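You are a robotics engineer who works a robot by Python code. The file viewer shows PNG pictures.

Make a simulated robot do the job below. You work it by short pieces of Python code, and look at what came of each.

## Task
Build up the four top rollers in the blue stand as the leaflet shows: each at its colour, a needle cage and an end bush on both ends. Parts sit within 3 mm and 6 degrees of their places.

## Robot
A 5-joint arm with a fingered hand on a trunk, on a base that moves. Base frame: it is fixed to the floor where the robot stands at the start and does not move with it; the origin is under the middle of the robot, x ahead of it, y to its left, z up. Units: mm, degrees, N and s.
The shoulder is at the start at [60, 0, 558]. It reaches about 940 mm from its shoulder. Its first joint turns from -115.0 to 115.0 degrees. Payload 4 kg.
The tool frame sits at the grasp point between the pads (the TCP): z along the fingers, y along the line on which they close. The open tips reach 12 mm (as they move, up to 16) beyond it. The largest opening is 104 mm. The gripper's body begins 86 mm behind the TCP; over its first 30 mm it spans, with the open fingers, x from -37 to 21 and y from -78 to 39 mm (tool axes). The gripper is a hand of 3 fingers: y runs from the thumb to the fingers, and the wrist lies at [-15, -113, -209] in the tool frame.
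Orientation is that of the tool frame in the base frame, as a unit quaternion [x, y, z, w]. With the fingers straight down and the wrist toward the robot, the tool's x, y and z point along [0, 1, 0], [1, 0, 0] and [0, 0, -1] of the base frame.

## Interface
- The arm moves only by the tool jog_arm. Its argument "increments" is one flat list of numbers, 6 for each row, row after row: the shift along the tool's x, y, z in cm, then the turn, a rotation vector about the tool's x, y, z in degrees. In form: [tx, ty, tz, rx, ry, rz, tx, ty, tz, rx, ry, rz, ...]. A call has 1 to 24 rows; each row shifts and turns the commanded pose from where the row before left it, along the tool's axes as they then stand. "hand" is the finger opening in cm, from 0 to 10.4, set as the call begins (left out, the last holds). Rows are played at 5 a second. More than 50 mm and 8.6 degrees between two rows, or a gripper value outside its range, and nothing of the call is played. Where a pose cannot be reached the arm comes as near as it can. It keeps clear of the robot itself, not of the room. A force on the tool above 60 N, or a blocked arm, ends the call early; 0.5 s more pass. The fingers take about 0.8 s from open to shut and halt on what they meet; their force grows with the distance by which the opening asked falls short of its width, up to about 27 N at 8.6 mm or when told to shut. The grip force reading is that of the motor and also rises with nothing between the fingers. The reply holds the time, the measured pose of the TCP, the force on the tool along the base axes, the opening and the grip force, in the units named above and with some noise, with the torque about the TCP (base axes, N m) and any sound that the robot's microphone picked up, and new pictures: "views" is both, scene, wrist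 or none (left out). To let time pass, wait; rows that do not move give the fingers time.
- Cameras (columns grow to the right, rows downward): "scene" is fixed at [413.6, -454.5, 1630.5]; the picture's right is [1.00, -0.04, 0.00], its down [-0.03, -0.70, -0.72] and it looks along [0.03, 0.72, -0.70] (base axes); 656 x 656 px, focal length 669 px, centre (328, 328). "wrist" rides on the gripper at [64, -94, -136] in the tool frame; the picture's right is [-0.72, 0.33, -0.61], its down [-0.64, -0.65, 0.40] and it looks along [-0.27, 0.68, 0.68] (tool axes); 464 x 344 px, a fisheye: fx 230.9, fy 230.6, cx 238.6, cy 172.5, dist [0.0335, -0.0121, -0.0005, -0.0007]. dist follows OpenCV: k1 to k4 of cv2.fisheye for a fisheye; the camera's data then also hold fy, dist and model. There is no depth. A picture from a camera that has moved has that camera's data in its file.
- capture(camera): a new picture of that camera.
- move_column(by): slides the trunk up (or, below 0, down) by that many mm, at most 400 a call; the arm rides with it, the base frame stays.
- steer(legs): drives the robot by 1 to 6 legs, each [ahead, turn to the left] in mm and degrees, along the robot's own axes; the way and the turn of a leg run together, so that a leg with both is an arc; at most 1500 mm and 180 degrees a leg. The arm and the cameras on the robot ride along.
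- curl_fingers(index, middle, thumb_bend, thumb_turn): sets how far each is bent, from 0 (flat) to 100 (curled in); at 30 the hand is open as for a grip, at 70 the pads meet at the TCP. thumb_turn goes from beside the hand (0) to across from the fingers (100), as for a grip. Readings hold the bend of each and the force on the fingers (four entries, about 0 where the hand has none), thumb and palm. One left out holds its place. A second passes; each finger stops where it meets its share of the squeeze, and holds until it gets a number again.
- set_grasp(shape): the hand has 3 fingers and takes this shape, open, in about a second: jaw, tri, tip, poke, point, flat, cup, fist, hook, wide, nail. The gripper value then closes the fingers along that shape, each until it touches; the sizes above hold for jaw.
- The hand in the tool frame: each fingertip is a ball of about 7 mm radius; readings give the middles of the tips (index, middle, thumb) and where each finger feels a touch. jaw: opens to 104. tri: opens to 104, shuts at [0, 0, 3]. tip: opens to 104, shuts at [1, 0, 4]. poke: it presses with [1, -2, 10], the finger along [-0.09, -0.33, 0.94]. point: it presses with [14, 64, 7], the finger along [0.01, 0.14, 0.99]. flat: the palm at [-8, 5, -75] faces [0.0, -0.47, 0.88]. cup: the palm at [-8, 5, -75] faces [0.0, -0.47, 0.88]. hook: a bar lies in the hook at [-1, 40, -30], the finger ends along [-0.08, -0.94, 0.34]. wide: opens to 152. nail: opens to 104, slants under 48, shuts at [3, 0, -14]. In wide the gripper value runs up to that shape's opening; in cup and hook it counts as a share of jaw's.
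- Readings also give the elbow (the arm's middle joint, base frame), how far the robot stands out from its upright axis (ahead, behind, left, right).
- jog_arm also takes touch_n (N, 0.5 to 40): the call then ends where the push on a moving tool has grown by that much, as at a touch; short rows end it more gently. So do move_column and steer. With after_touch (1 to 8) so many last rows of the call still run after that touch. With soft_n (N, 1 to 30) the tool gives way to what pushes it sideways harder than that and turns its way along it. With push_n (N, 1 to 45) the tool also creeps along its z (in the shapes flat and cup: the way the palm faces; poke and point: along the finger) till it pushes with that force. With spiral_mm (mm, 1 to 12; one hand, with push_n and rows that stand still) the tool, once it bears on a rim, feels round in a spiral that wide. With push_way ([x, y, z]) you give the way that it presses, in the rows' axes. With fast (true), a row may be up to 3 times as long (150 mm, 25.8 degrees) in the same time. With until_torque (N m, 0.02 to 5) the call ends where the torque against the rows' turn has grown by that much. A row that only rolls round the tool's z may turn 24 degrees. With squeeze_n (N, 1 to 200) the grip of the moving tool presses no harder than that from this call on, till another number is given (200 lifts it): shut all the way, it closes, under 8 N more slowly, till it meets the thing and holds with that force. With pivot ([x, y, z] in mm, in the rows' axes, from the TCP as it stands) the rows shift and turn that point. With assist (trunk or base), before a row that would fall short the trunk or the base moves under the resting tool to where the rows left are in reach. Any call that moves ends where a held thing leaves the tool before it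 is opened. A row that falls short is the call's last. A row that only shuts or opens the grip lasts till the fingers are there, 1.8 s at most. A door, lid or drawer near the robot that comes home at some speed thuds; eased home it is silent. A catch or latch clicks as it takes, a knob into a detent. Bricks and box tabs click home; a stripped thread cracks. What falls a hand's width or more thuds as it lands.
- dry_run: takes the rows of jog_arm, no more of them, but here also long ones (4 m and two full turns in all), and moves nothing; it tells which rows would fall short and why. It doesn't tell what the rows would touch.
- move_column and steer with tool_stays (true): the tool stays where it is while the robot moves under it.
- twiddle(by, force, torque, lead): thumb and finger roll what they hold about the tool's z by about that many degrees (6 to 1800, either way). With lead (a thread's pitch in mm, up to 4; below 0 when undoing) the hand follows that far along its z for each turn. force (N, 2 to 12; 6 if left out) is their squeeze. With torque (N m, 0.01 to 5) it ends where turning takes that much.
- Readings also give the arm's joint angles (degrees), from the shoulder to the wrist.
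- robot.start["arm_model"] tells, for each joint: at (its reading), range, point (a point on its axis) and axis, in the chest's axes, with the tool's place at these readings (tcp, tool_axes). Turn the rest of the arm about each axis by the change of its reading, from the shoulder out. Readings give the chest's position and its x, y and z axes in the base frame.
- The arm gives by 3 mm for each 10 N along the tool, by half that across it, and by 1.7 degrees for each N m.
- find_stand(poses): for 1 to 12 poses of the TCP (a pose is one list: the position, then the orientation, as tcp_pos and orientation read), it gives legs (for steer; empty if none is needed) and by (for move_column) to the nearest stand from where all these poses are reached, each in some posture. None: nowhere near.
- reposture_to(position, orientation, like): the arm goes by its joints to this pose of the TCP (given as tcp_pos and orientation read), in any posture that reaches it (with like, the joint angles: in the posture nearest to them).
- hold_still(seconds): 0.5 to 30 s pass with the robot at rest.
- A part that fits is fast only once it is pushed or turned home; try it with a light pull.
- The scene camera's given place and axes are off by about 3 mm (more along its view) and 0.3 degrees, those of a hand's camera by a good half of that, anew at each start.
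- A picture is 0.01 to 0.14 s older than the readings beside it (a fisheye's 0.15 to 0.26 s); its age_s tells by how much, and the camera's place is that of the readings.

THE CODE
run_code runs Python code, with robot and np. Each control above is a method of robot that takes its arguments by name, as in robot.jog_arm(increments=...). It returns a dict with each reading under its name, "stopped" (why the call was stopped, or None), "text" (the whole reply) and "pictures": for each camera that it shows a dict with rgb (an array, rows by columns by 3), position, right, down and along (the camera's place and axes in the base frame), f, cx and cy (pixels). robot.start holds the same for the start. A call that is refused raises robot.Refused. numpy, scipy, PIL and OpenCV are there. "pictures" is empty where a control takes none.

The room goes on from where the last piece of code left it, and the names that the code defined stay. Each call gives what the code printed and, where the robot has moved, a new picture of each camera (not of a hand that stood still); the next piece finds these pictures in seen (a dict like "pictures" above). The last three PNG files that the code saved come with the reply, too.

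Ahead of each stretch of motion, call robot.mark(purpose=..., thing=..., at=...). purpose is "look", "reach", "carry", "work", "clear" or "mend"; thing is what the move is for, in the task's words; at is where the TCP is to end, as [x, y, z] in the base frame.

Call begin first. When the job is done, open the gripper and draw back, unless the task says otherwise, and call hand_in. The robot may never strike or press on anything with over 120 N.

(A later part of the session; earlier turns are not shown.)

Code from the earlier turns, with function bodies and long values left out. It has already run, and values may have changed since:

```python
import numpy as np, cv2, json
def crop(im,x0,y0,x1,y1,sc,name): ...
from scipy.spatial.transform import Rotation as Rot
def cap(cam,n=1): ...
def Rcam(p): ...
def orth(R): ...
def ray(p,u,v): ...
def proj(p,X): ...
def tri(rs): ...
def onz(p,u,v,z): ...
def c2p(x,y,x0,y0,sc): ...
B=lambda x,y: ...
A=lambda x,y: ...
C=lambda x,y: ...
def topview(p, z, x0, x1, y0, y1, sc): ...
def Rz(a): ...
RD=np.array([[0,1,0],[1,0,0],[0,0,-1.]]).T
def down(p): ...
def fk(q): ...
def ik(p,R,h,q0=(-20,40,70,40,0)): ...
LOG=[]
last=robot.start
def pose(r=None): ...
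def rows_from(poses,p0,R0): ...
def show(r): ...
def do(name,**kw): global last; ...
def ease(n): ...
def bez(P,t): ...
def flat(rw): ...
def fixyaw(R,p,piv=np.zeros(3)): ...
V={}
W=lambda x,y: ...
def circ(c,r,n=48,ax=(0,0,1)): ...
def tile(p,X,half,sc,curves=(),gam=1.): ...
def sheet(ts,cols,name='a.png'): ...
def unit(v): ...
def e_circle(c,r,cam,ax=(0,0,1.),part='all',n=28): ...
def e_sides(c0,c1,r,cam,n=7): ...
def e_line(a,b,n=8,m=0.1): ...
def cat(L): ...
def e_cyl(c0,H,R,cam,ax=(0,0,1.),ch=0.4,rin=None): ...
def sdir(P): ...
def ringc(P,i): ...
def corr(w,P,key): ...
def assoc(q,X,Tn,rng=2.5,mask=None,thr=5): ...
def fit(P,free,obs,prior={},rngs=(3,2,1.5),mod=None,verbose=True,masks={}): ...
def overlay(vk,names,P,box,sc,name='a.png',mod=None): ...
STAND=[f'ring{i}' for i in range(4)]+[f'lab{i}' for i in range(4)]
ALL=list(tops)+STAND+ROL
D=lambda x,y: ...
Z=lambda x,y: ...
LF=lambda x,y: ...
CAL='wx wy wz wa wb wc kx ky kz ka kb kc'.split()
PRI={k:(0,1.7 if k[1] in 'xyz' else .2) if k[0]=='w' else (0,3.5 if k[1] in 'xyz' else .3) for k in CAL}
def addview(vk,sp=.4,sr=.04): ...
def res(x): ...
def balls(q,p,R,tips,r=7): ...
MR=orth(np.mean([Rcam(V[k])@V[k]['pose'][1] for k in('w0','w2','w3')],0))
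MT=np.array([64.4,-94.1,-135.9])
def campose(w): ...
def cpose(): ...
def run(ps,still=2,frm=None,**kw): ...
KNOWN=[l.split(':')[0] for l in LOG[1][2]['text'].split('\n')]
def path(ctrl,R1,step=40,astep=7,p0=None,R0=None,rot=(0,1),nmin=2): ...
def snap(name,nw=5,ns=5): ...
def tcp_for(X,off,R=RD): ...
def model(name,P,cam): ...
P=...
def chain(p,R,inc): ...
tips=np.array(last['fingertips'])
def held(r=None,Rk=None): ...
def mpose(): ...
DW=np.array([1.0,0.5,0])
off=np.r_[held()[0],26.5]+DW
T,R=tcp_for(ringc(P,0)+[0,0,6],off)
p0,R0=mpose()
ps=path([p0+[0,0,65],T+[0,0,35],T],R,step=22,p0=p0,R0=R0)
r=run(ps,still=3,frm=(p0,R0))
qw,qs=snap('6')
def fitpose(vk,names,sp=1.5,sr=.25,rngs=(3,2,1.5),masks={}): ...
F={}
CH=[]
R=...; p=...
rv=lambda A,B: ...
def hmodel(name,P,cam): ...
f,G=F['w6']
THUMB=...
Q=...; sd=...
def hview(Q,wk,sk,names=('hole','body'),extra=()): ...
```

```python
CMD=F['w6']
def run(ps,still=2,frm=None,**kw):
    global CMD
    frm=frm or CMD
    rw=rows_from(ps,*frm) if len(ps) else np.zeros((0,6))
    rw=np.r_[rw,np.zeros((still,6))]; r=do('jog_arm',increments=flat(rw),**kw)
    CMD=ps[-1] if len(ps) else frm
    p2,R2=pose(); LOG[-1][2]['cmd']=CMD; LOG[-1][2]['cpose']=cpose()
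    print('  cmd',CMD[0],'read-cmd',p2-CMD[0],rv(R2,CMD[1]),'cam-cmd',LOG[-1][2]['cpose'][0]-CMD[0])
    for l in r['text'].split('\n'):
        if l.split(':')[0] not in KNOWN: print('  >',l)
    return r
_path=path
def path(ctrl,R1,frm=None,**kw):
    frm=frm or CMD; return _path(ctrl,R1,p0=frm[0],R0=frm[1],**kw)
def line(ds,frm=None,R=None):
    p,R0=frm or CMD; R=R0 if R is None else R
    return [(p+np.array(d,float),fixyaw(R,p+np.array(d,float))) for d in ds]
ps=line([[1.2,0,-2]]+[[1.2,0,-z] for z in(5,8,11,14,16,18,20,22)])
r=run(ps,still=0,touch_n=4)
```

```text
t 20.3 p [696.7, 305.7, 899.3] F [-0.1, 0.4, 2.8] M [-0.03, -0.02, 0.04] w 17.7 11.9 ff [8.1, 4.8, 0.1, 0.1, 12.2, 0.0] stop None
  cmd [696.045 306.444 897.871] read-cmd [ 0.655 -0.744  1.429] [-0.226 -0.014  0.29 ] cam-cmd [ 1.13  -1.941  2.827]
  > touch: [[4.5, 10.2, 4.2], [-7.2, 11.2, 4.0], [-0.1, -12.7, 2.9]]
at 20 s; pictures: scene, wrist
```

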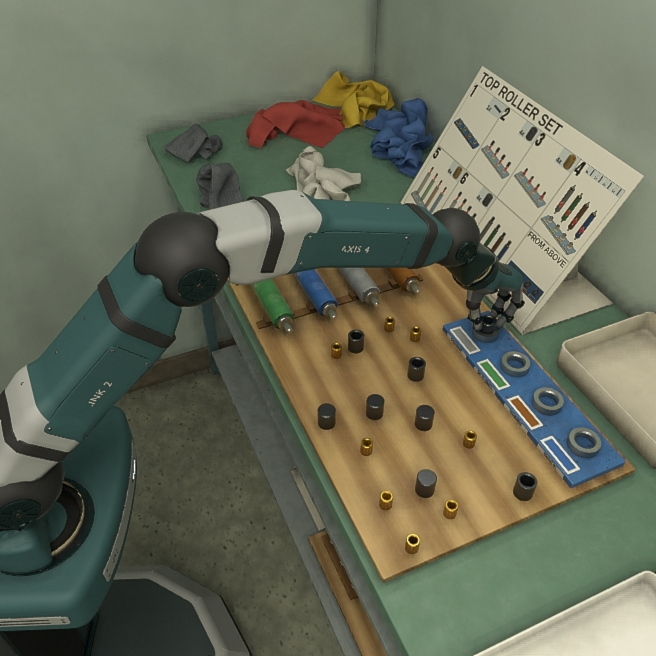

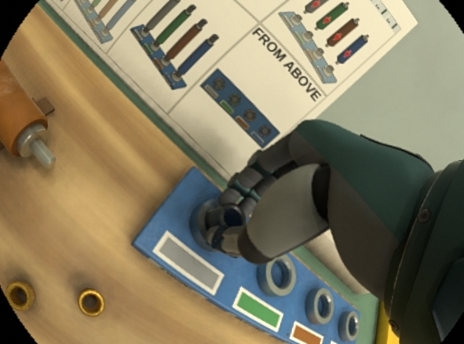

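```python
def hop(T,R,h0=45,h1=45,step=32,frm=None,**kw):
    p0,R0=frm or CMD; zt=max(p0[2]+h0,T[2]+h1)
    up=np.array([p0[0],p0[1],zt]); dn=np.array([T[0],T[1],zt])
    return path([up,up,dn,dn,T],R,step=step,frm=frm,**kw)
def soft(ps,frm=None,n0=0):
    """split the last row, so that the hand eases in"""
    p0=ps[-2][0]; p1=ps[-1][0]
    return [frm or CMD]*n0+ps[:-1]+[(p0+(p1-p0)*.7,ps[-1][1]),ps[-1]]
OB=np.array([-1.05,.3,26.8])
T,R=tcp_for([P['bo3x'],P['bo3y'],P['zb']],OB)
robot.mark(purpose='clear',thing='lower end bush in the grey place',at=(CMD[0]+[0,0,2]).tolist())
run(line([[0,0,1.5],[0,0,2]]),still=1,hand=4.2)
robot.mark(purpose='reach',thing='lower end bush for the green place',at=T.tolist())
ps=soft(hop(T,R,45,50,step=28))
for p,_ in ps: print(p)
r=run(ps,still=3)
qw,qs=snap('7')
def setview(vk,sp=.7,sr=.12):
    """put the commanded pose in place of the noisy reported one"""
    p,R=CMD; w=V[vk]; w['rep']=(w['position'],Rcam(w)); w['position']=p+R@MT; w['right'],w['down'],w['along']=MR@R.T; w['pose']=CMD
setview('w7')
F['w7']=fitpose('w7',['bo3']+STAND); f,G=F['w7']; print(f-CMD[0],rv(G,CMD[1]),G.T@(np.array([P['bo3x'],P['bo3y'],P['zb']])-f))
overlay('w7',ALL,P,(0,40,400,344),3.5,'b.png')
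```

```text
t 21.3 p [696.5, 305.6, 898.9] F [-0.5, 0.3, 0.2] M [0.01, 0.0, 0.04] w 40.0 0.2 ff [0.1, 0.1, 0.0, 0.0, 0.0, 0.0] stop None
  cmd [696.045 306.444 899.871] read-cmd [ 0.455 -0.844 -0.971] [-0.226 -0.014  0.29 ] cam-cmd [ 0.536 -1.773 -0.06 ]
[695.719 306.236 912.99 ]
[689.858 302.508 929.188]
[673.312 291.982 938.002]
[653.084 279.114 941.182]
[631.633 265.467 941.641]
[610.244 251.86  939.682]
[590.484 239.29  933.835]
[577.093 230.771 919.737]
[574.144 228.895 902.145]
[574.032 228.824 892.954]
[573.984 228.793 889.016]
t 24.1 p [574.8, 228.3, 887.8] F [0.3, 0.4, -0.5] M [0.0, 0.02, 0.03] w 42.0 0.0 ff [0.1, 0.0, 0.0, 0.1, 0.0, 0.0] stop None
  cmd [573.984 228.793 889.016] read-cmd [ 0.816 -0.493 -1.216] [-0.16  -0.445 -0.041] cam-cmd [ 0.616 -2.219 -0.168]
  > mean force: [0.12, -0.13, 0.06]
{'w7': (88, 0.13)}
[ 0.141 -0.591 -0.246] [-0.018  0.024 -0.007] [-0.446  0.409 26.554]
at 24 s; pictures: scene, wrist, b.png
```

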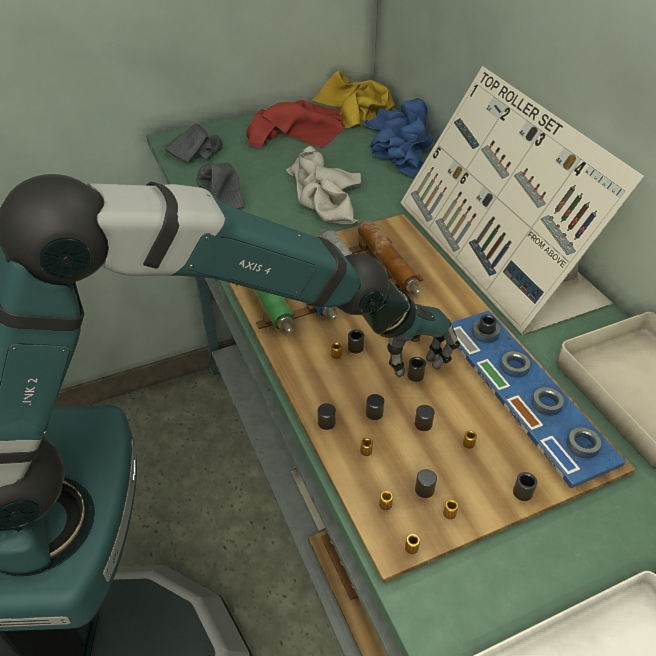

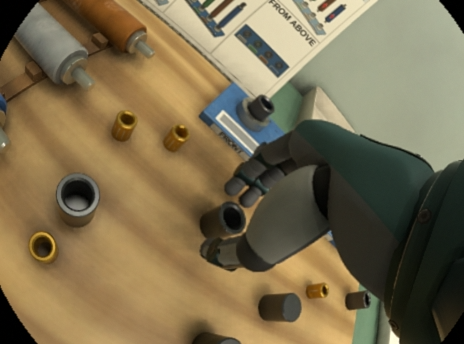

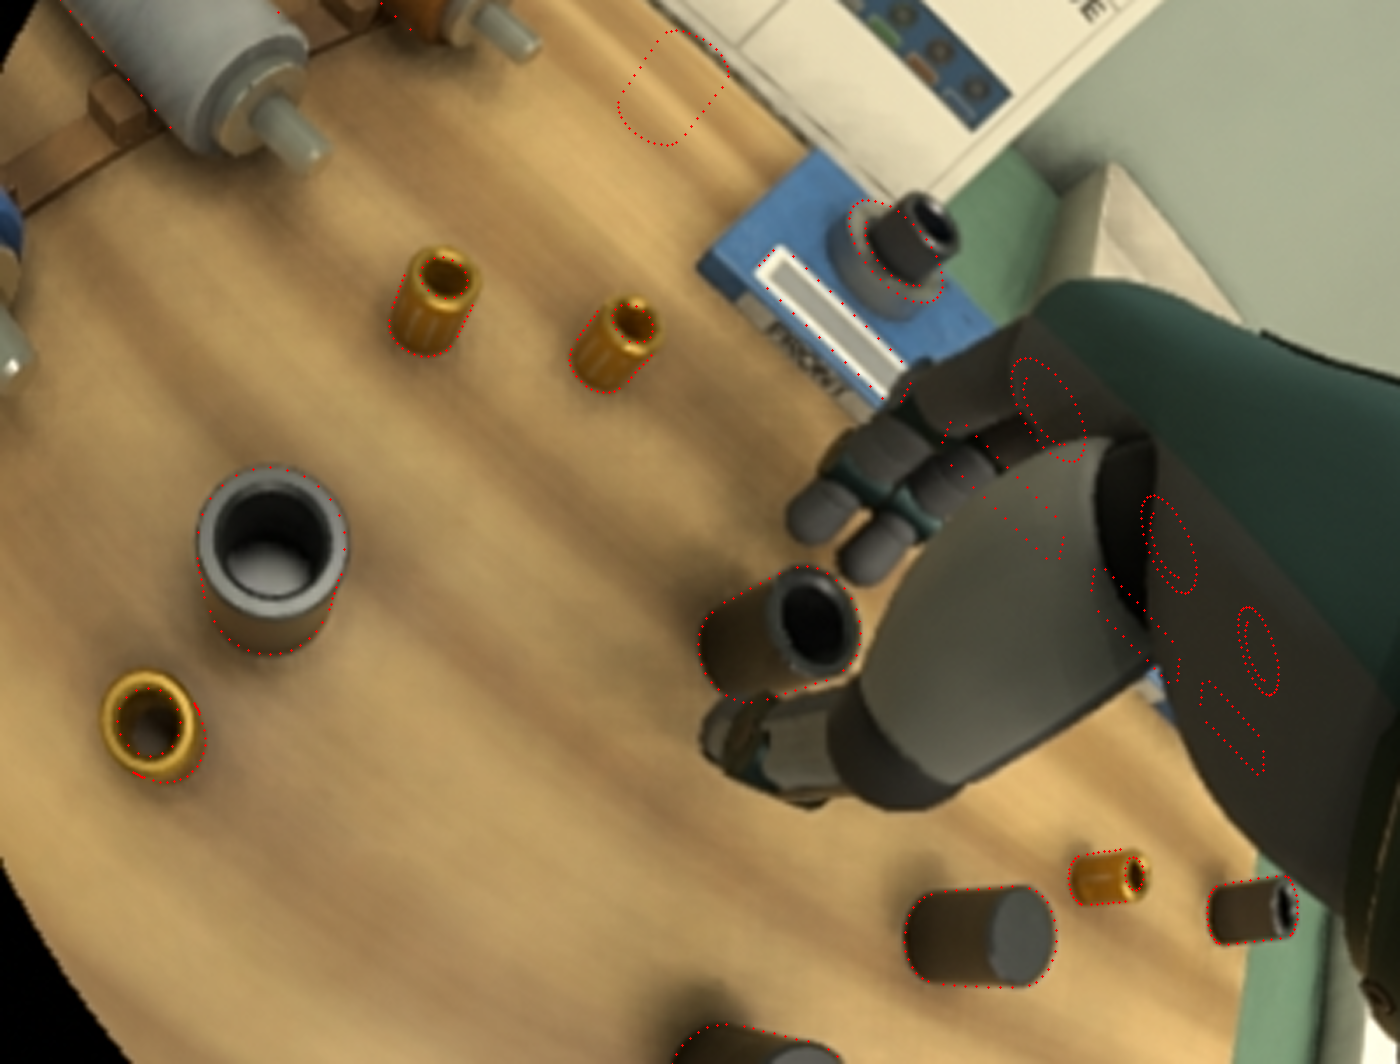

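```python
def snap(name,nw=5,ns=5):
    V['w'+name]=cap('wrist',nw); V['s'+name]=cap('scene',ns); V['s'+name]['pose']=CMD; V['w'+name]['tips']=np.array(last['fingertips']); setview('w'+name)
    return corr(V['w'+name],P,None),corr(V['s'+name],P,None)
r=run([],still=4,hand=0,squeeze_n=12); print(held()); snap('8')
robot.mark(purpose='carry',thing='lower end bush into the green place of the stand',at=(ringc(P,1)+[0,0,14]).tolist())
T,R=tcp_for(ringc(P,1)+[0,0,6],[-.8,.3,26.8])
r=run(hop(T,R,48,20,step=32),still=3); print(held())
qw,qs=snap('9')
def hoverfit(n,names,off,ring,parts=('hole','low'),mask=THUMB):
    F['w'+n]=fitpose('w'+n,names); f,G=F['w'+n]; print('hand fit-cmd',f-CMD[0],rv(G,CMD[1]))
    P['hx'],P['hy'],P['hz']=f+G@off; P['ha']=P['hb']=0
    pr={'ha':(0,3),'hb':(0,3),'hz':(P['hz'],1.)}
    Q,sd=fit(P,['hx','hy','hz','ha','hb'],{'w'+n:list(parts),'s'+n:list(parts)},pr,mod=hmodel,masks={'w'+n:[mask]},rngs=(1.5,1.5,1.2))
    c=np.array([Q['hx'],Q['hy'],Q['hz']]); print({k:(round(float(Q[k]),2),round(float(sd[k]),2)) for k in sd},'in tool',G.T@(c-f),'target-held',ringc(P,ring)-c,'pred',ringc(P,ring)-(f+G@off))
    hview(Q,'w'+n,'s'+n,extra=[f'ring{ring}']); return Q
Q=hoverfit('9',['c1','c2','c5']+STAND,[-.8,.3,26.8],1)
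```

```text
t 26.1 p [574.9, 228.4, 887.6] F [-0.4, -0.8, -0.1] M [-0.02, 0.02, 0.03] w 19.9 11.5 ff [7.0, 3.0, 0.0, 0.0, 9.6, 0.1] stop None
  cmd [573.984 228.793 889.016] read-cmd [ 0.916 -0.393 -1.416] [-0.16  -0.445 -0.041] cam-cmd [ 0.601 -2.221 -0.38 ]
  > mean force: [-0.06, 0.06, 0.0]
  > touch: [[4.6, 10.7, 4.1], [-8.4, 11.7, 2.9], [-0.8, -11.3, 2.3]]
(array([-2.698,  0.829]), np.float64(12.27613245810327), array([4.1, 2.9, 2.3]))
t 28.4 p [728.2, 230.7, 919.7] F [0.6, -0.5, -0.7] M [0.02, -0.02, 0.02] w 19.8 12.2 ff [6.8, 3.3, 0.0, 0.0, 9.4, 0.0] stop None
  cmd [726.151 231.489 918.947] read-cmd [ 2.049 -0.789  0.753] [-0.228 -0.118  0.288] cam-cmd [ 0.617 -1.169  0.757]
  > mean force: [-0.1, 0.26, -0.77]
  > touch: [[4.1, 10.4, 4.9], [-8.7, 11.0, 2.7], [-1.2, -12.2, 3.0]]
(array([-2.797,  0.096]), np.float64(12.399275950936463), array([4.9, 2.7, 3. ]))
{'w9': (288, 0.13)}
hand fit-cmd [1.597 0.23  1.095] [0.082 0.01  0.202]
{'w9': (36, 0.27), 's9': (44, 0.44)}
{'hx': (728.87, 0.39), 'hy': (231.19, 0.44), 'hz': (893.62, 0.39), 'ha': (1.04, 0.97), 'hb': (-0.2, 1.02)} in tool [-0.893  0.895 26.426] target-held [-2.189 -0.366 -7.468] pred [-1.595 -0.27  -7.094]
at 28 s; pictures: scene, wrist, a.png
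```

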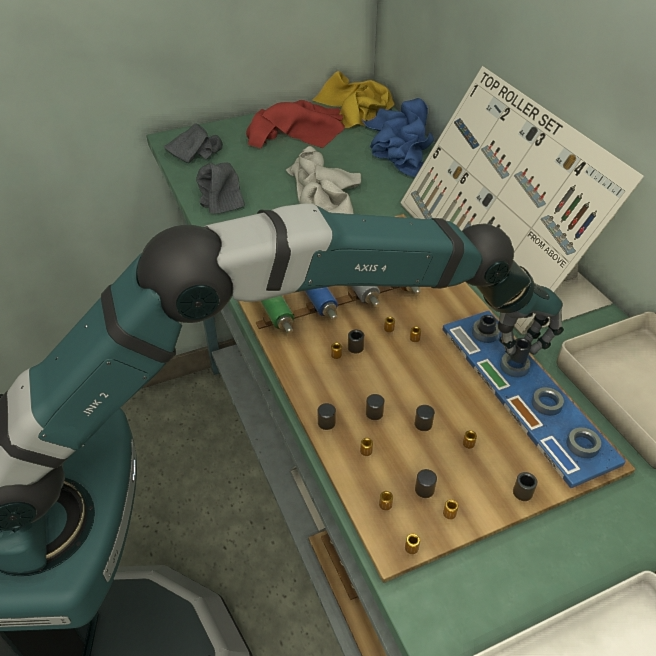

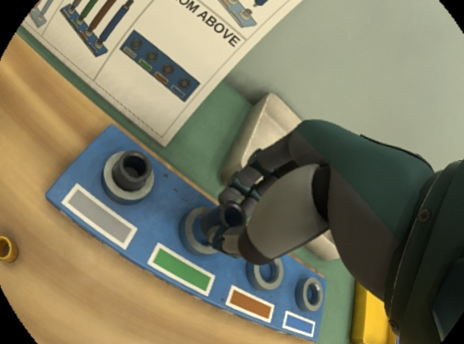

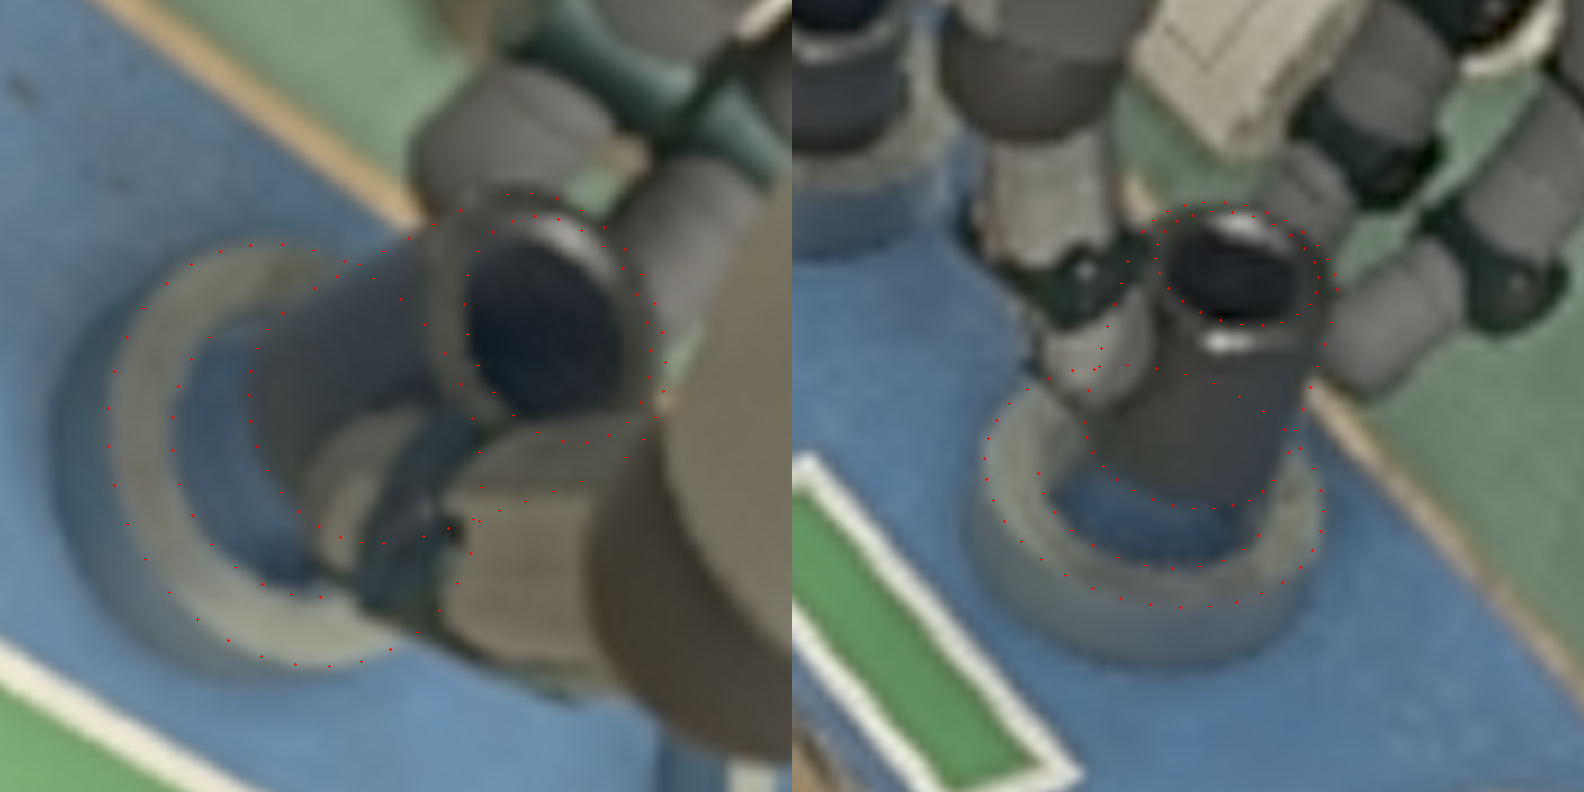

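```python
RB=np.array([.45,-.65,-.5])
def lower(d,depths,touch=4):
    global CMD
    z0=last['tcp_pos'][2]
    r=run(line([[d[0],d[1],-z] for z in depths]),still=0,touch_n=touch)
    if r['stopped']: CMD=(pose()[0]-RB,CMD[1])
    print('  went down',z0-r['tcp_pos'][2]); return r
r=lower([-2.,-.3],(2,5,8,11,14,17,19,21,22.5))
```

```text
t 31.0 p [726.2, 231.6, 898.5] F [0.0, 0.4, 1.6] M [0.04, -0.03, 0.0] w 18.7 12.1 ff [9.0, 4.7, 0.0, 0.0, 10.2, 0.0] stop stopped in row 9: the force on the tool changed by as much as was asked; the commanded pose now lies on the row's line, as far along as the tool got
  cmd [724.151 231.189 896.447] read-cmd [2.049 0.411 2.053] [-0.228 -0.118  0.261] cam-cmd [ 0.184 -0.459  3.456]
  > touch: [[4.1, 10.8, 4.1], [-8.4, 11.9, 4.6], [-1.0, -11.8, 2.5]]
  > stopped in row 9: the force on the tool changed by as much as was asked; the commanded pose now lies on the row's line, as far along as the tool got
  went down 21.200000000000045
at 31 s; pictures: scene, wrist
```

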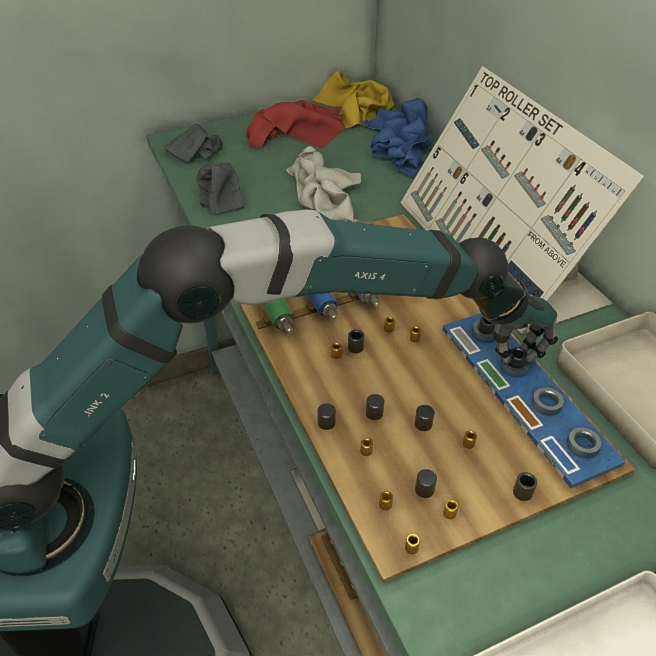

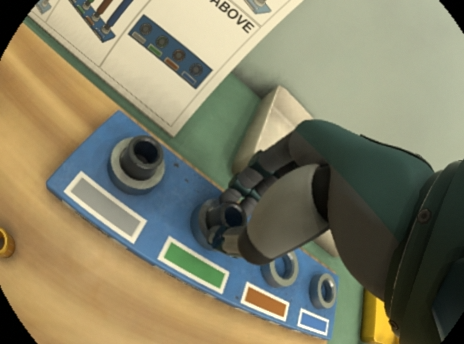

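```python
P.update({k:v for k,v in fit(P,['w7_'+c for c in 'xyzabc']+['bo2x','bo2y','c3x','c3y','c1x','c1y','c2x','c2y','Hc','Rc','rc'],{'w7':['bo2','bo3','c1','c2','c3','c5','bc3','bo4','lab0','ring0','Rgrey'],'S0':['bo2','c1','c2','c3'],'w6':['c1','c2']},PRI,rngs=(1.5,1.2))[0].items()})
print({k:round(float(P[k]),2) for k in['bo2x','bo2y','c3x','c3y','c1x','c1y','c2x','c2y','Hc','Rc','rc']})
Ry=lambda a:Rot.from_rotvec([0,np.radians(a),0]).as_matrix()
RT=RD@Ry(-15)
G2=np.array([P['bo2x'],P['bo2y'],886.3]); Tg,Rg=tcp_for(G2,[-1.05,.3,3.6],RT)
print(Tg,Rg,ik(Tg,Rg,958)); th=Tg+Rg@[.4,-22.3,3]; print('thumb',th,np.linalg.norm(th[:2]-[P['c3x'],P['c3y']]))
def letgo(thing,hand,dz=1.):
    robot.mark(purpose='clear',thing=thing,at=(CMD[0]+[0,0,dz]).tolist())
    return run(line([[0,0,dz*.5],[0,0,dz]]),still=1,hand=hand)
letgo('lower end bush in the green place',3.8)
robot.mark(purpose='reach',thing='lower end bush for the brown place',at=Tg.tolist())
r=run(hop(Tg+[0,0,18],Rg,50,35,step=34,rot=(.12,.85)),still=3,hand=3.8)
qw,qs=snap('10')
F['w10']=fitpose('w10',['bo2','c1','c2','c3','Rgrey','Rblue','Rbrown','lab0']); f,G=F['w10']; print(f-CMD[0],rv(G,CMD[1]),pose()[0]-f)
overlay('w10',ALL,P,(0,40,400,344),3.5,'b.png')
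```

```text
{'w7': (374, 0.23), 'S0': (172, 0.21), 'w6': (86, 0.29)}
{'bo2x': 486.43, 'bo2y': 290.21, 'c3x': 455.2, 'c3y': 275.63, 'c1x': 544.7, 'c1y': 332.22, 'c2x': 584.01, 'c2y': 307.78, 'Hc': 20.76, 'Rc': 8.02, 'rc': 5.53}
[484.69  291.126 889.506] [[-0.776  0.595  0.208]
 [ 0.575  0.804 -0.154]
 [-0.259  0.    -0.966]] (array([-34.521,   9.612, 118.797,  12.082, -24.   ]), np.float64(0.015356892909520255))
thumb [471.728 272.975 886.504] 16.741091199806938
t 32.4 p [725.1, 230.0, 900.2] F [0.5, -0.3, -0.2] M [-0.01, 0.0, 0.02] w 39.0 0.0 ff [0.0, 0.1, 0.0, 0.0, 0.0, 0.1] stop None
  cmd [725.75 232.25 900.  ] read-cmd [-0.65 -2.25  0.2 ] [-0.388 -0.143  0.219] cam-cmd [-1.684 -4.192  0.765]
t 35.5 p [482.7, 287.1, 906.6] F [-1.0, 0.3, 0.5] M [0.0, 0.0, 0.0] w 39.0 0.1 ff [0.0, 0.0, 0.1, 0.1, 0.1, 0.1] stop None
  cmd [484.69  291.126 907.506] read-cmd [-1.99  -4.026 -0.906] [-0.311 -0.15   0.045] cam-cmd [-1.91  -3.066 -0.367]
  > mean force: [-0.19, 0.01, -0.19]
{'w10': (195, 0.3)}
[-1.284 -2.557 -1.079] [ 0.052 -0.076  0.011] [-0.706 -1.469  0.173]
at 36 s; pictures: scene, wrist, b.png
```

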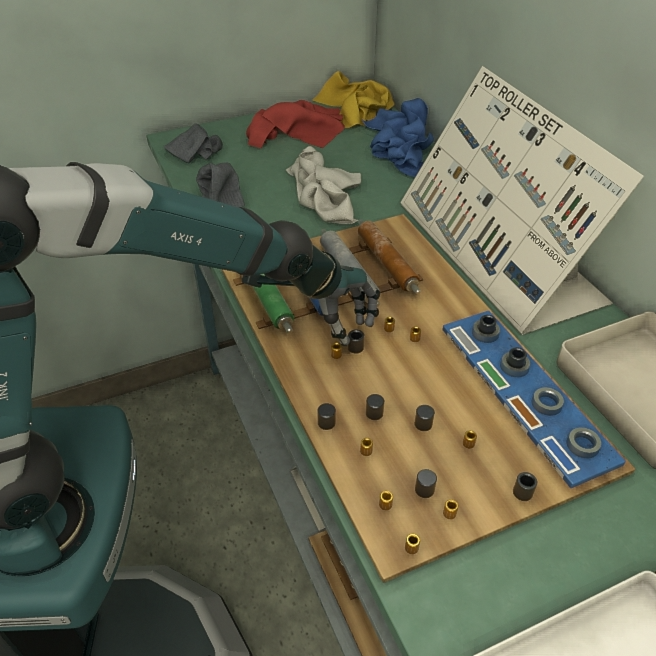

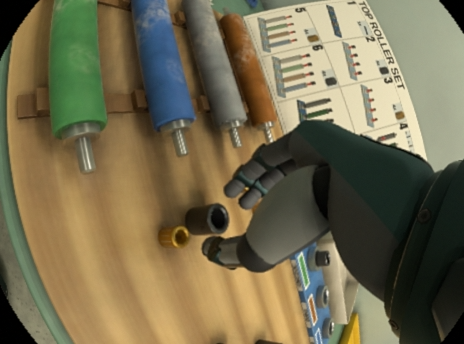

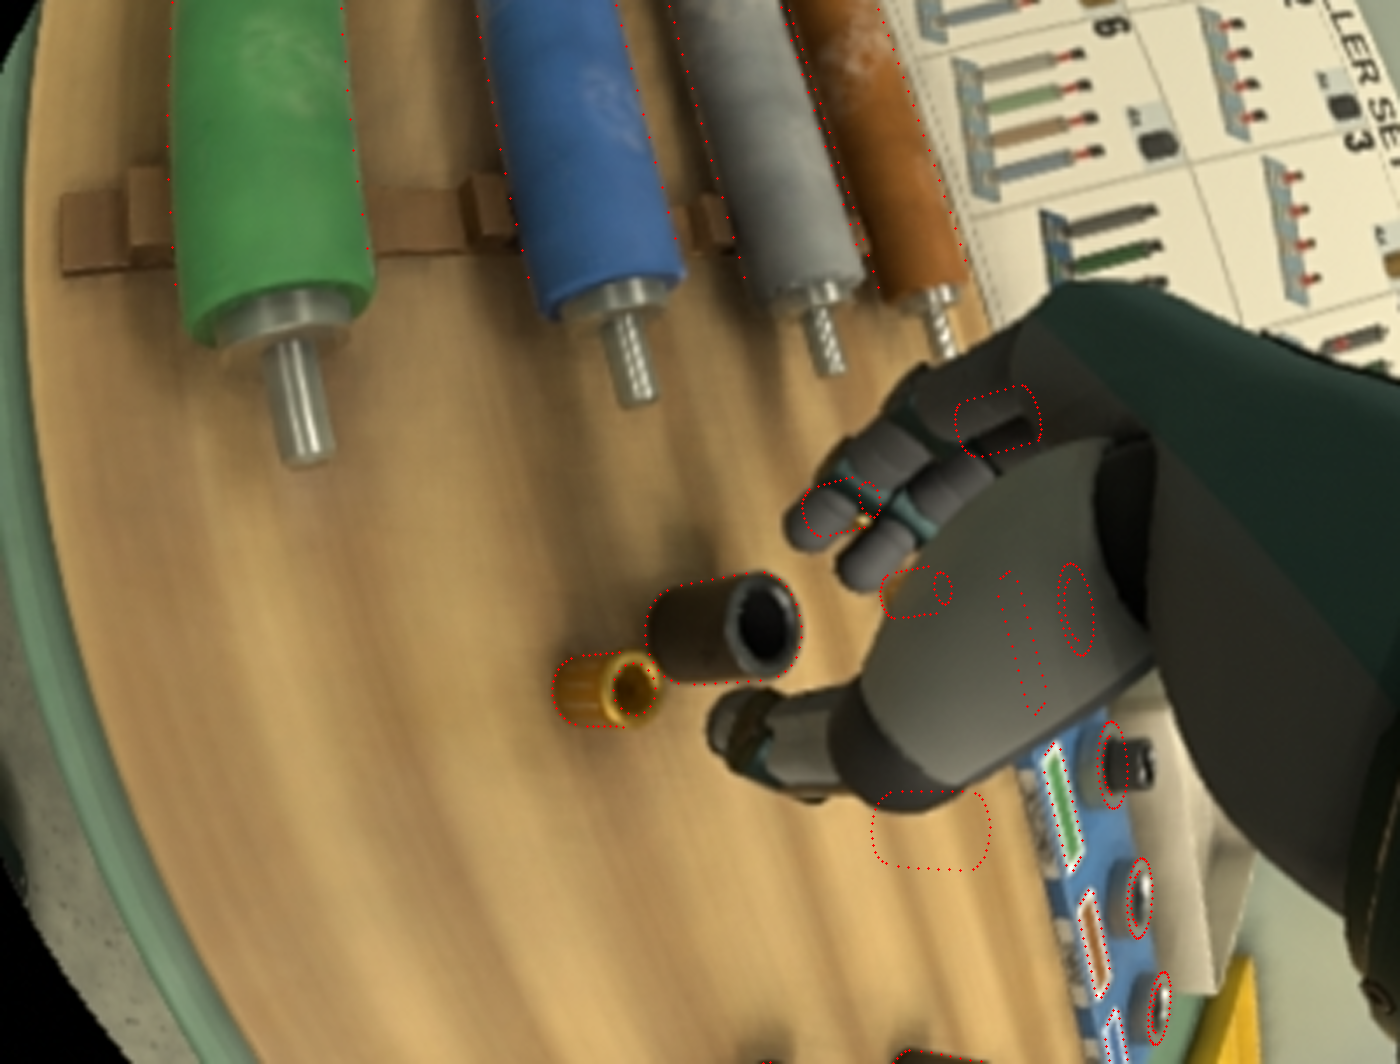

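```python
def lower(d,depths,touch=4,**kw):
    global CMD
    z0=last['tcp_pos'][2]; c0=CMD[0][2]
    r=run(line([[d[0],d[1],-z] for z in depths]),still=0,touch_n=touch,**kw)
    if r['stopped']: CMD=(np.r_[CMD[0][:2],c0-(z0-r['tcp_pos'][2])],CMD[1])
    print('  went down',round(z0-r['tcp_pos'][2],1)); return r
CMD=(f+[0.2,-.3,0],CMD[1])
d=Tg-CMD[0]; print(d)
r=run(line([[d[0],d[1],-2],[d[0],d[1],-6],[d[0],d[1],-11],[d[0],d[1],-15],d]),still=3,hand=3.1,touch_n=3)
qw,qs=snap('11')
F['w11']=fitpose('w11',['bo2','c3','Rgrey','Rblue','Rgreen','Rbrown','lab1','lab2','lab3']); f,G=F['w11']; print(f-CMD[0],rv(G,CMD[1]),pose()[0]-f, G.T@(G2-f))
sheet([tile(qw,f+[0,0,-10],55,7,gam=.7),tile(qs,f+[0,0,-5],32,12,gam=.7)],2)
```

```text
[  1.084   2.857 -16.921]
t 37.3 p [486.0, 291.0, 889.6] F [-0.6, 0.3, 0.8] M [-0.02, 0.04, 0.0] w 29.4 0.0 ff [0.1, 0.0, 0.1, 0.1, 0.0, 0.0] stop None
  cmd [484.69  291.126 889.506] read-cmd [ 1.31  -0.126  0.094] [-0.055 -0.099  0.104] cam-cmd [ 1.307 -2.523  0.195]
  > mean force: [0.02, -0.03, -0.04]
{'w11': (284, 0.49)}
[ 1.763 -1.181 -0.078] [ 0.1    0.03  -0.056] [-0.453  1.055  0.173] [0.973 0.196 2.977]
at 37 s; pictures: scene, wrist, a.png
```

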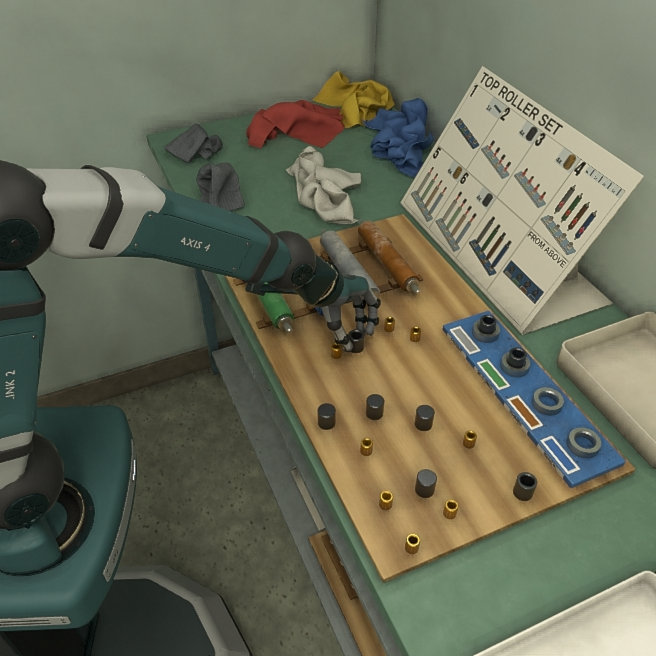

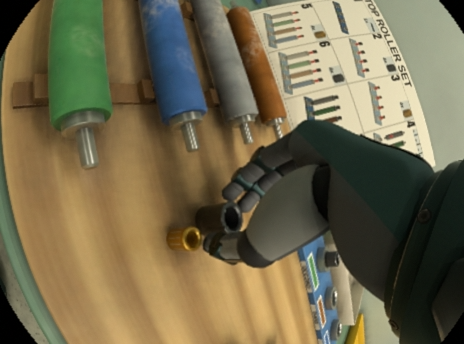

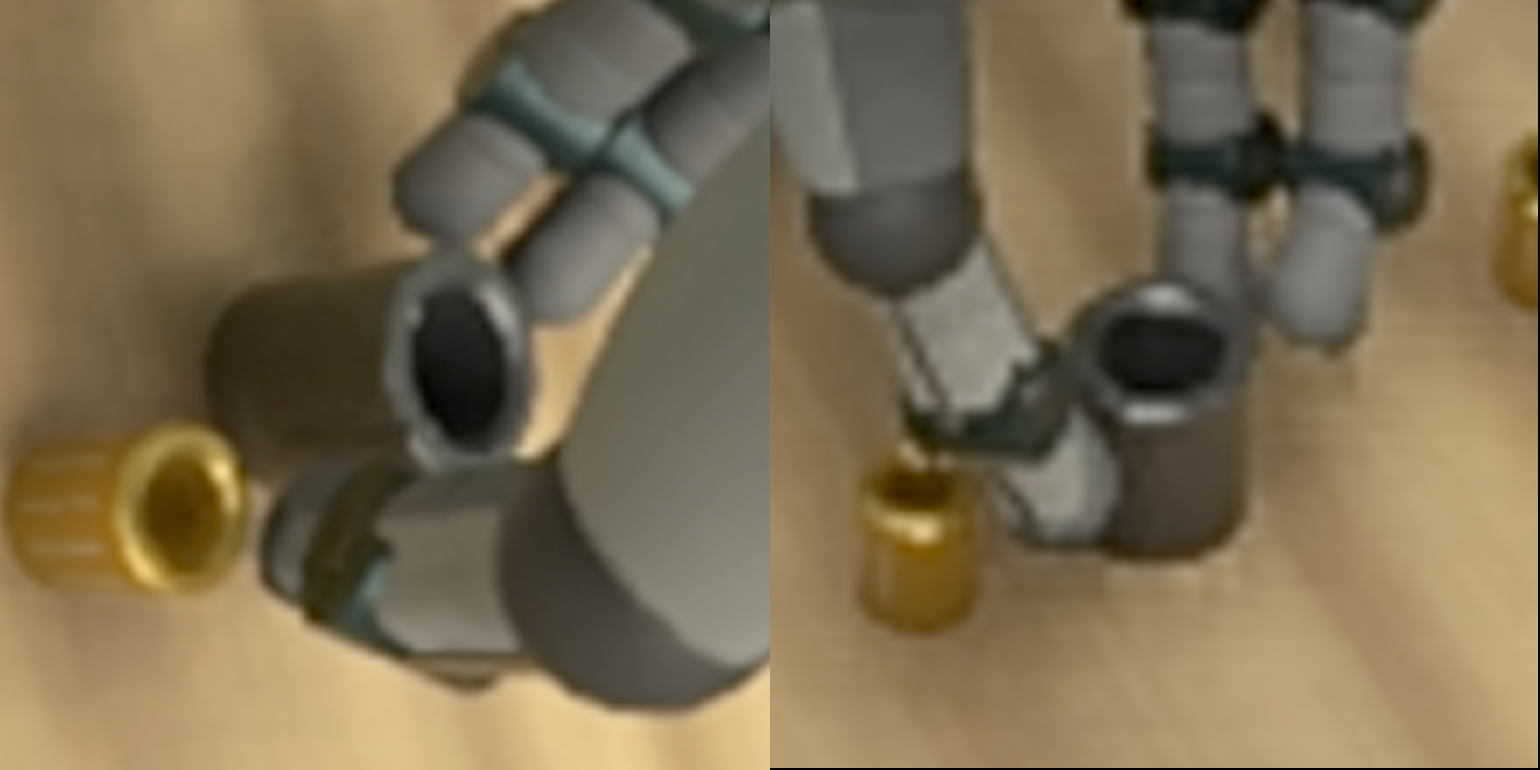

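```python
r=run(line([[-1.1,.8,0]]),still=4,hand=0,squeeze_n=12)
qw,qs=snap('12')
sheet([tile(qw,f+[0,0,-10],55,7,gam=.7),tile(qs,f+[0,0,-5],32,12,gam=.7)],2)
t=np.array(last['touch']); print(t@CMD[1].T)
```

```text
t 38.8 p [484.7, 291.7, 889.9] F [0.0, -0.4, -0.4] M [-0.01, 0.0, 0.01] w 15.7 9.5 ff [6.4, 2.2, 0.0, 0.0, 9.0, 0.0] stop None
  cmd [483.59  291.926 889.506] read-cmd [ 1.11  -0.226  0.394] [ 0.053 -0.135 -0.025] cam-cmd [ 1.38  -1.335  1.239]
  > mean force: [-0.03, 0.13, 0.02]
  > touch: [[3.9, 10.1, 4.8], [-9.0, 10.8, 2.7], [0.3, -12.5, 3.2]]
[[  3.96    9.628  -5.646]
 [ 13.968   3.122  -0.279]
 [ -6.983 -10.382  -3.169]]
at 39 s; pictures: scene, wrist, a.png
```

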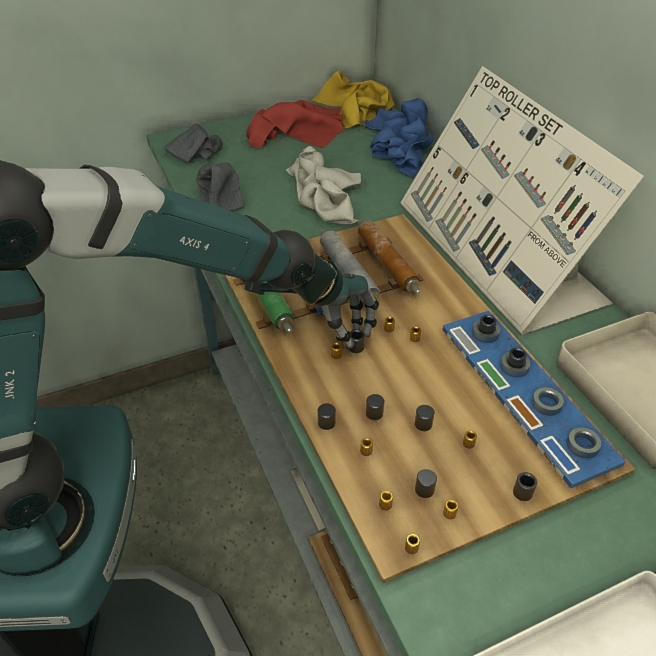

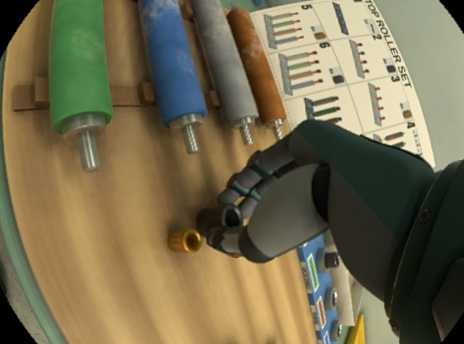

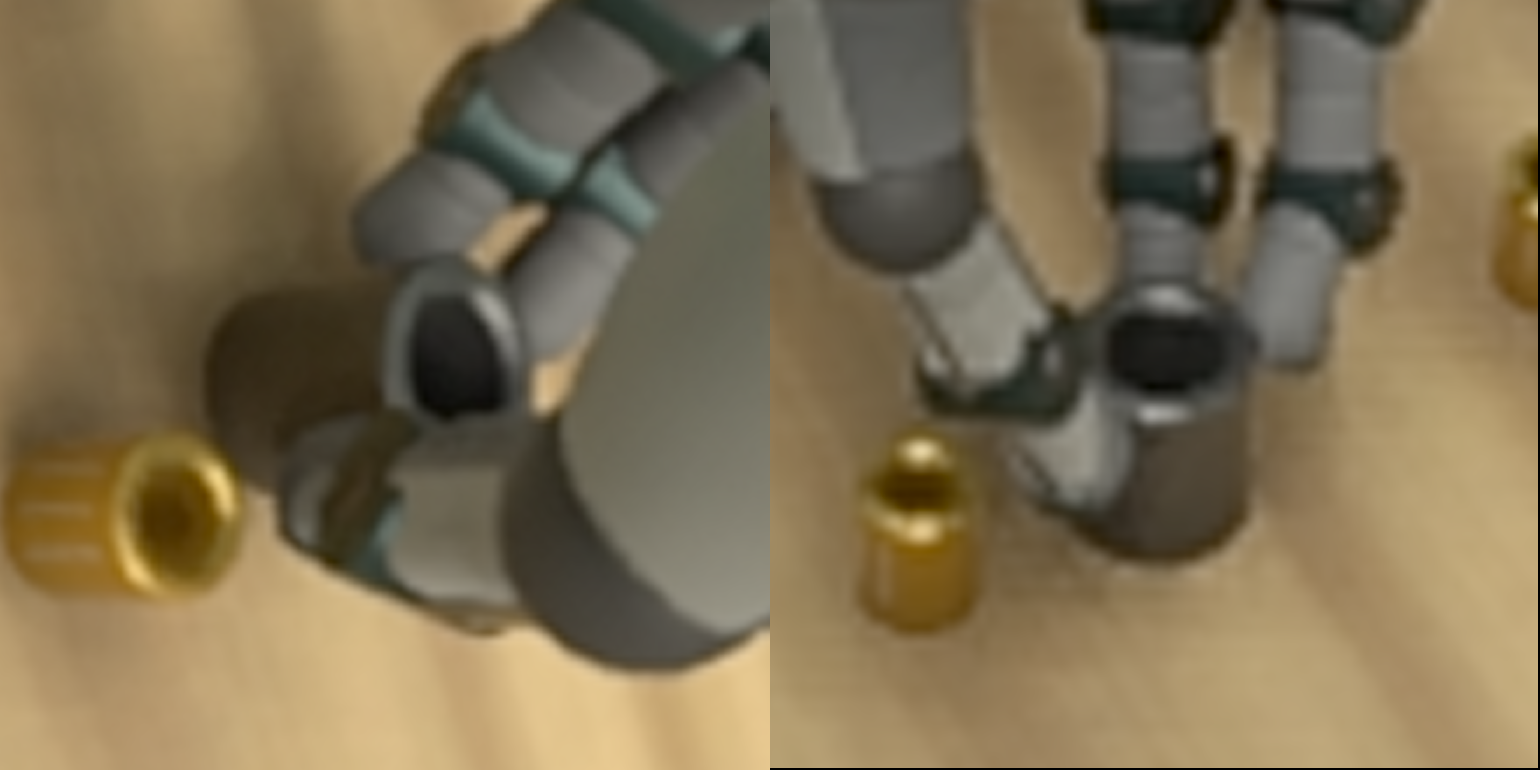

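```python
CMD=(pose()[0]-RB*.5,CMD[1])
off3=CMD[1].T@(np.array([P['bo2x'],P['bo2y'],P['zb']])-CMD[0]); print(off3)
robot.mark(purpose='carry',thing='lower end bush into the brown place of the stand',at=(ringc(P,2)+[0,0,14]).tolist())
T,R=tcp_for(ringc(P,2)+[0,0,6],off3,RT)
r=run(hop(T,R,62,30,step=36),still=3)
qw,qs=snap('13')
Q=hoverfit('13',['ring1','ring3','ring0']+STAND[4:],off3,2)
```

```text
[ 4.667 -0.301 27.669]
t 42.1 p [754.8, 159.8, 919.6] F [1.1, -0.5, -1.5] M [-0.03, -0.01, 0.05] w 16.3 11.8 ff [8.6, 3.2, 0.0, 0.0, 11.6, 0.1] stop None
  cmd [755.084 158.737 920.082] read-cmd [-0.284  1.063 -0.482] [-0.114 -0.048  0.087] cam-cmd [-0.032 -0.095  0.597]
  > mean force: [-0.14, 0.13, -0.76]
  > touch: [[4.8, 9.3, 5.1], [-7.8, 10.5, 3.2], [0.0, -12.8, 2.8]]
{'w13': (232, 0.24)}
hand fit-cmd [0.059 0.579 0.195] [ 0.179 -0.014  0.061]
{'w13': (37, 0.27), 's13': (43, 0.37)}
{'hx': (757.35, 0.35), 'hy': (156.63, 0.27), 'hz': (892.31, 0.37), 'ha': (-3.04, 1.0), 'hb': (1.93, 0.77)} in tool [ 3.845  0.399 27.918] target-held [-1.116 -0.308 -6.16 ] pred [-0.068 -0.667 -6.188]
at 42 s; pictures: scene, wrist, a.png
```

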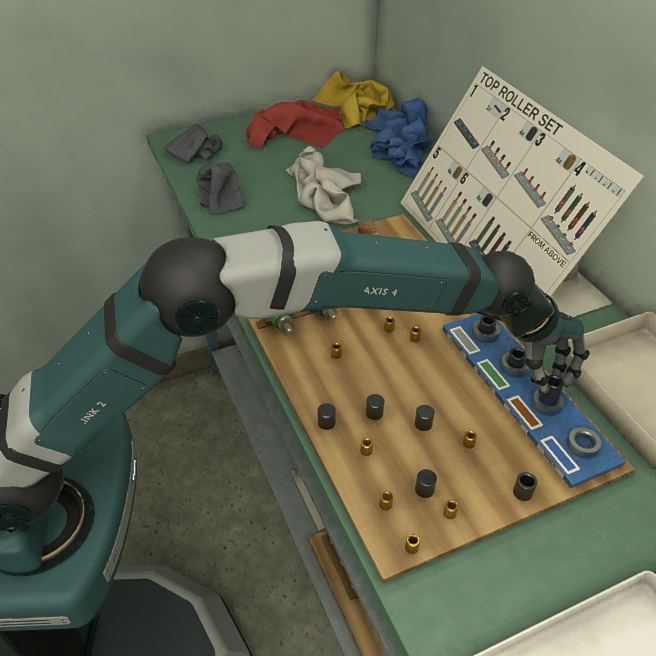

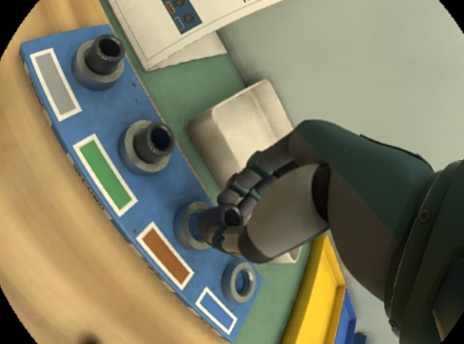

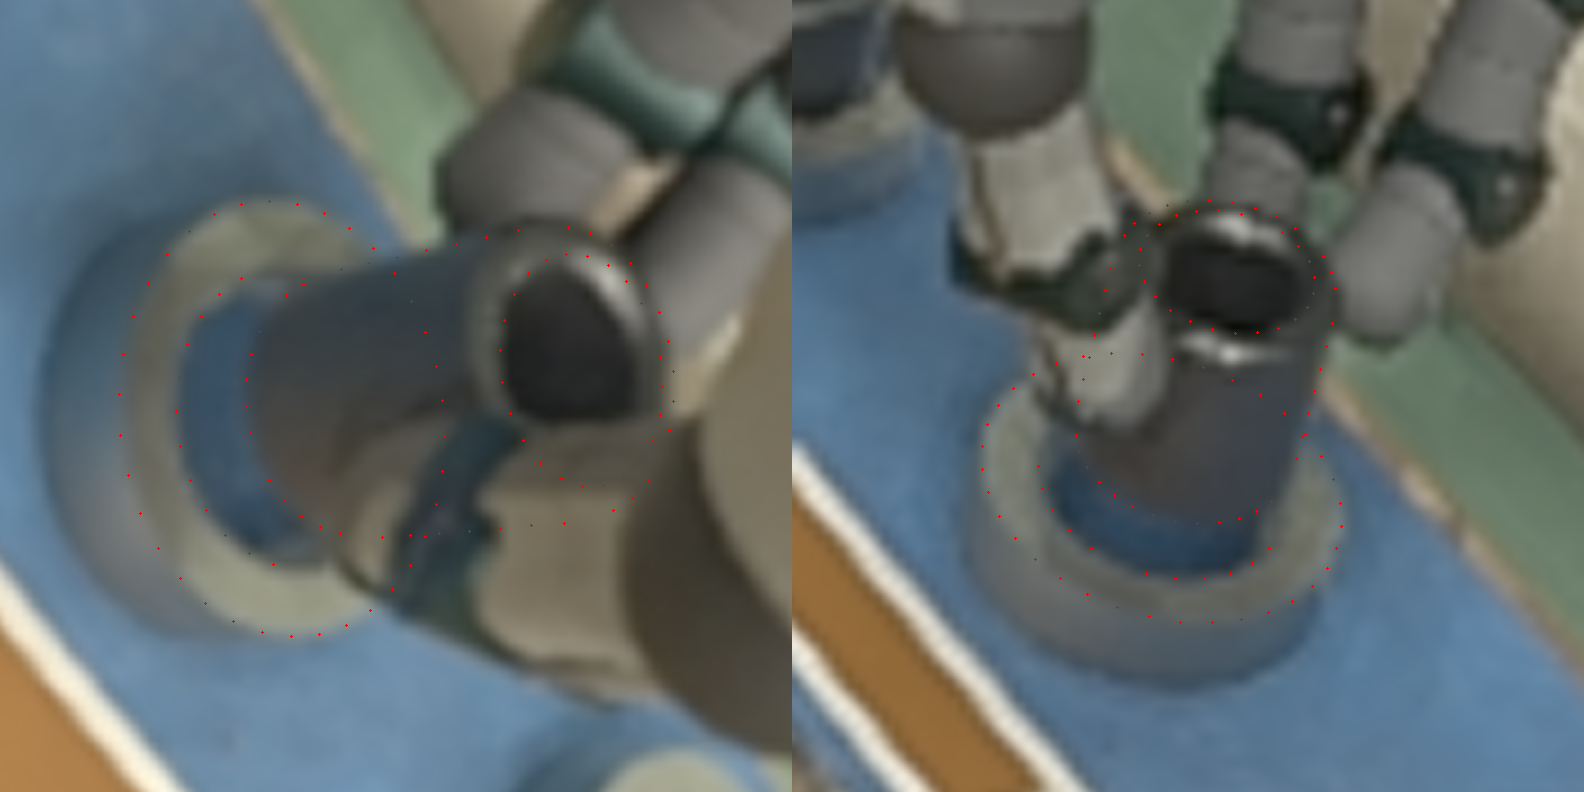

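```python
def rot_between(a,b):
    a=unit(a);b=unit(b); v=np.cross(a,b); s=np.linalg.norm(v)
    return np.eye(3) if s<1e-9 else Rot.from_rotvec(v/s*np.arctan2(s,a@b)).as_matrix()
def seat(fG,c,ax,tgt,zs,touch=4,axt=(0,0,1),nfix=1,**kw):
    """held point c with axis ax (world) goes over tgt (xy), upright, down through the heights zs"""
    global CMD
    f,G=fG; off=G.T@(np.asarray(c)-f); R1=rot_between(ax,axt)@G; ps=[]
    for i,z in enumerate(zs):
        k=min(1,(i+1)/nfix); Rk=Rot.from_rotvec(Rot.from_matrix(R1@G.T).as_rotvec()*k).as_matrix()@G
        xy=np.asarray(c)[:2]*(1-k)+k*np.asarray(tgt)[:2]
        ps.append(tcp_for([xy[0],xy[1],z],off,Rk))
    z0=last['tcp_pos'][2]; r=run(ps,still=0,frm=fG,touch_n=touch,**kw)
    if r['stopped']: CMD=(np.r_[CMD[0][:2],f[2]-(z0-r['tcp_pos'][2])],CMD[1])
    zb=f[2]-(z0-r['tcp_pos'][2])+(CMD[1]@off)[2]
    print('  held point now at z',round(zb,1)); return r
cQ=lambda Q:np.array([Q['hx'],Q['hy'],Q['hz']])
r=seat(F['w13'],cQ(Q),[np.radians(-3.2),np.radians(1.7),1],ringc(P,2),(891,889,886,883,880,877,874.5,872.5,870.5),nfix=2)
```

```text
t 44.4 p [755.3, 157.1, 901.4] F [0.2, 0.1, 2.9] M [0.0, -0.06, 0.02] w 16.5 12.0 ff [9.0, 3.6, 0.1, 0.1, 12.4, 0.0] stop None
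  cmd [755.711 158.213 898.616] read-cmd [-0.411 -1.113  2.784] [-0.109 -0.186  0.097] cam-cmd [ 0.029 -1.966  3.487]
  > touch: [[5.6, 10.2, 4.8], [-8.4, 10.8, 2.7], [0.3, -13.7, 3.3]]
  held point now at z 874.0
at 44 s; pictures: scene, wrist
```

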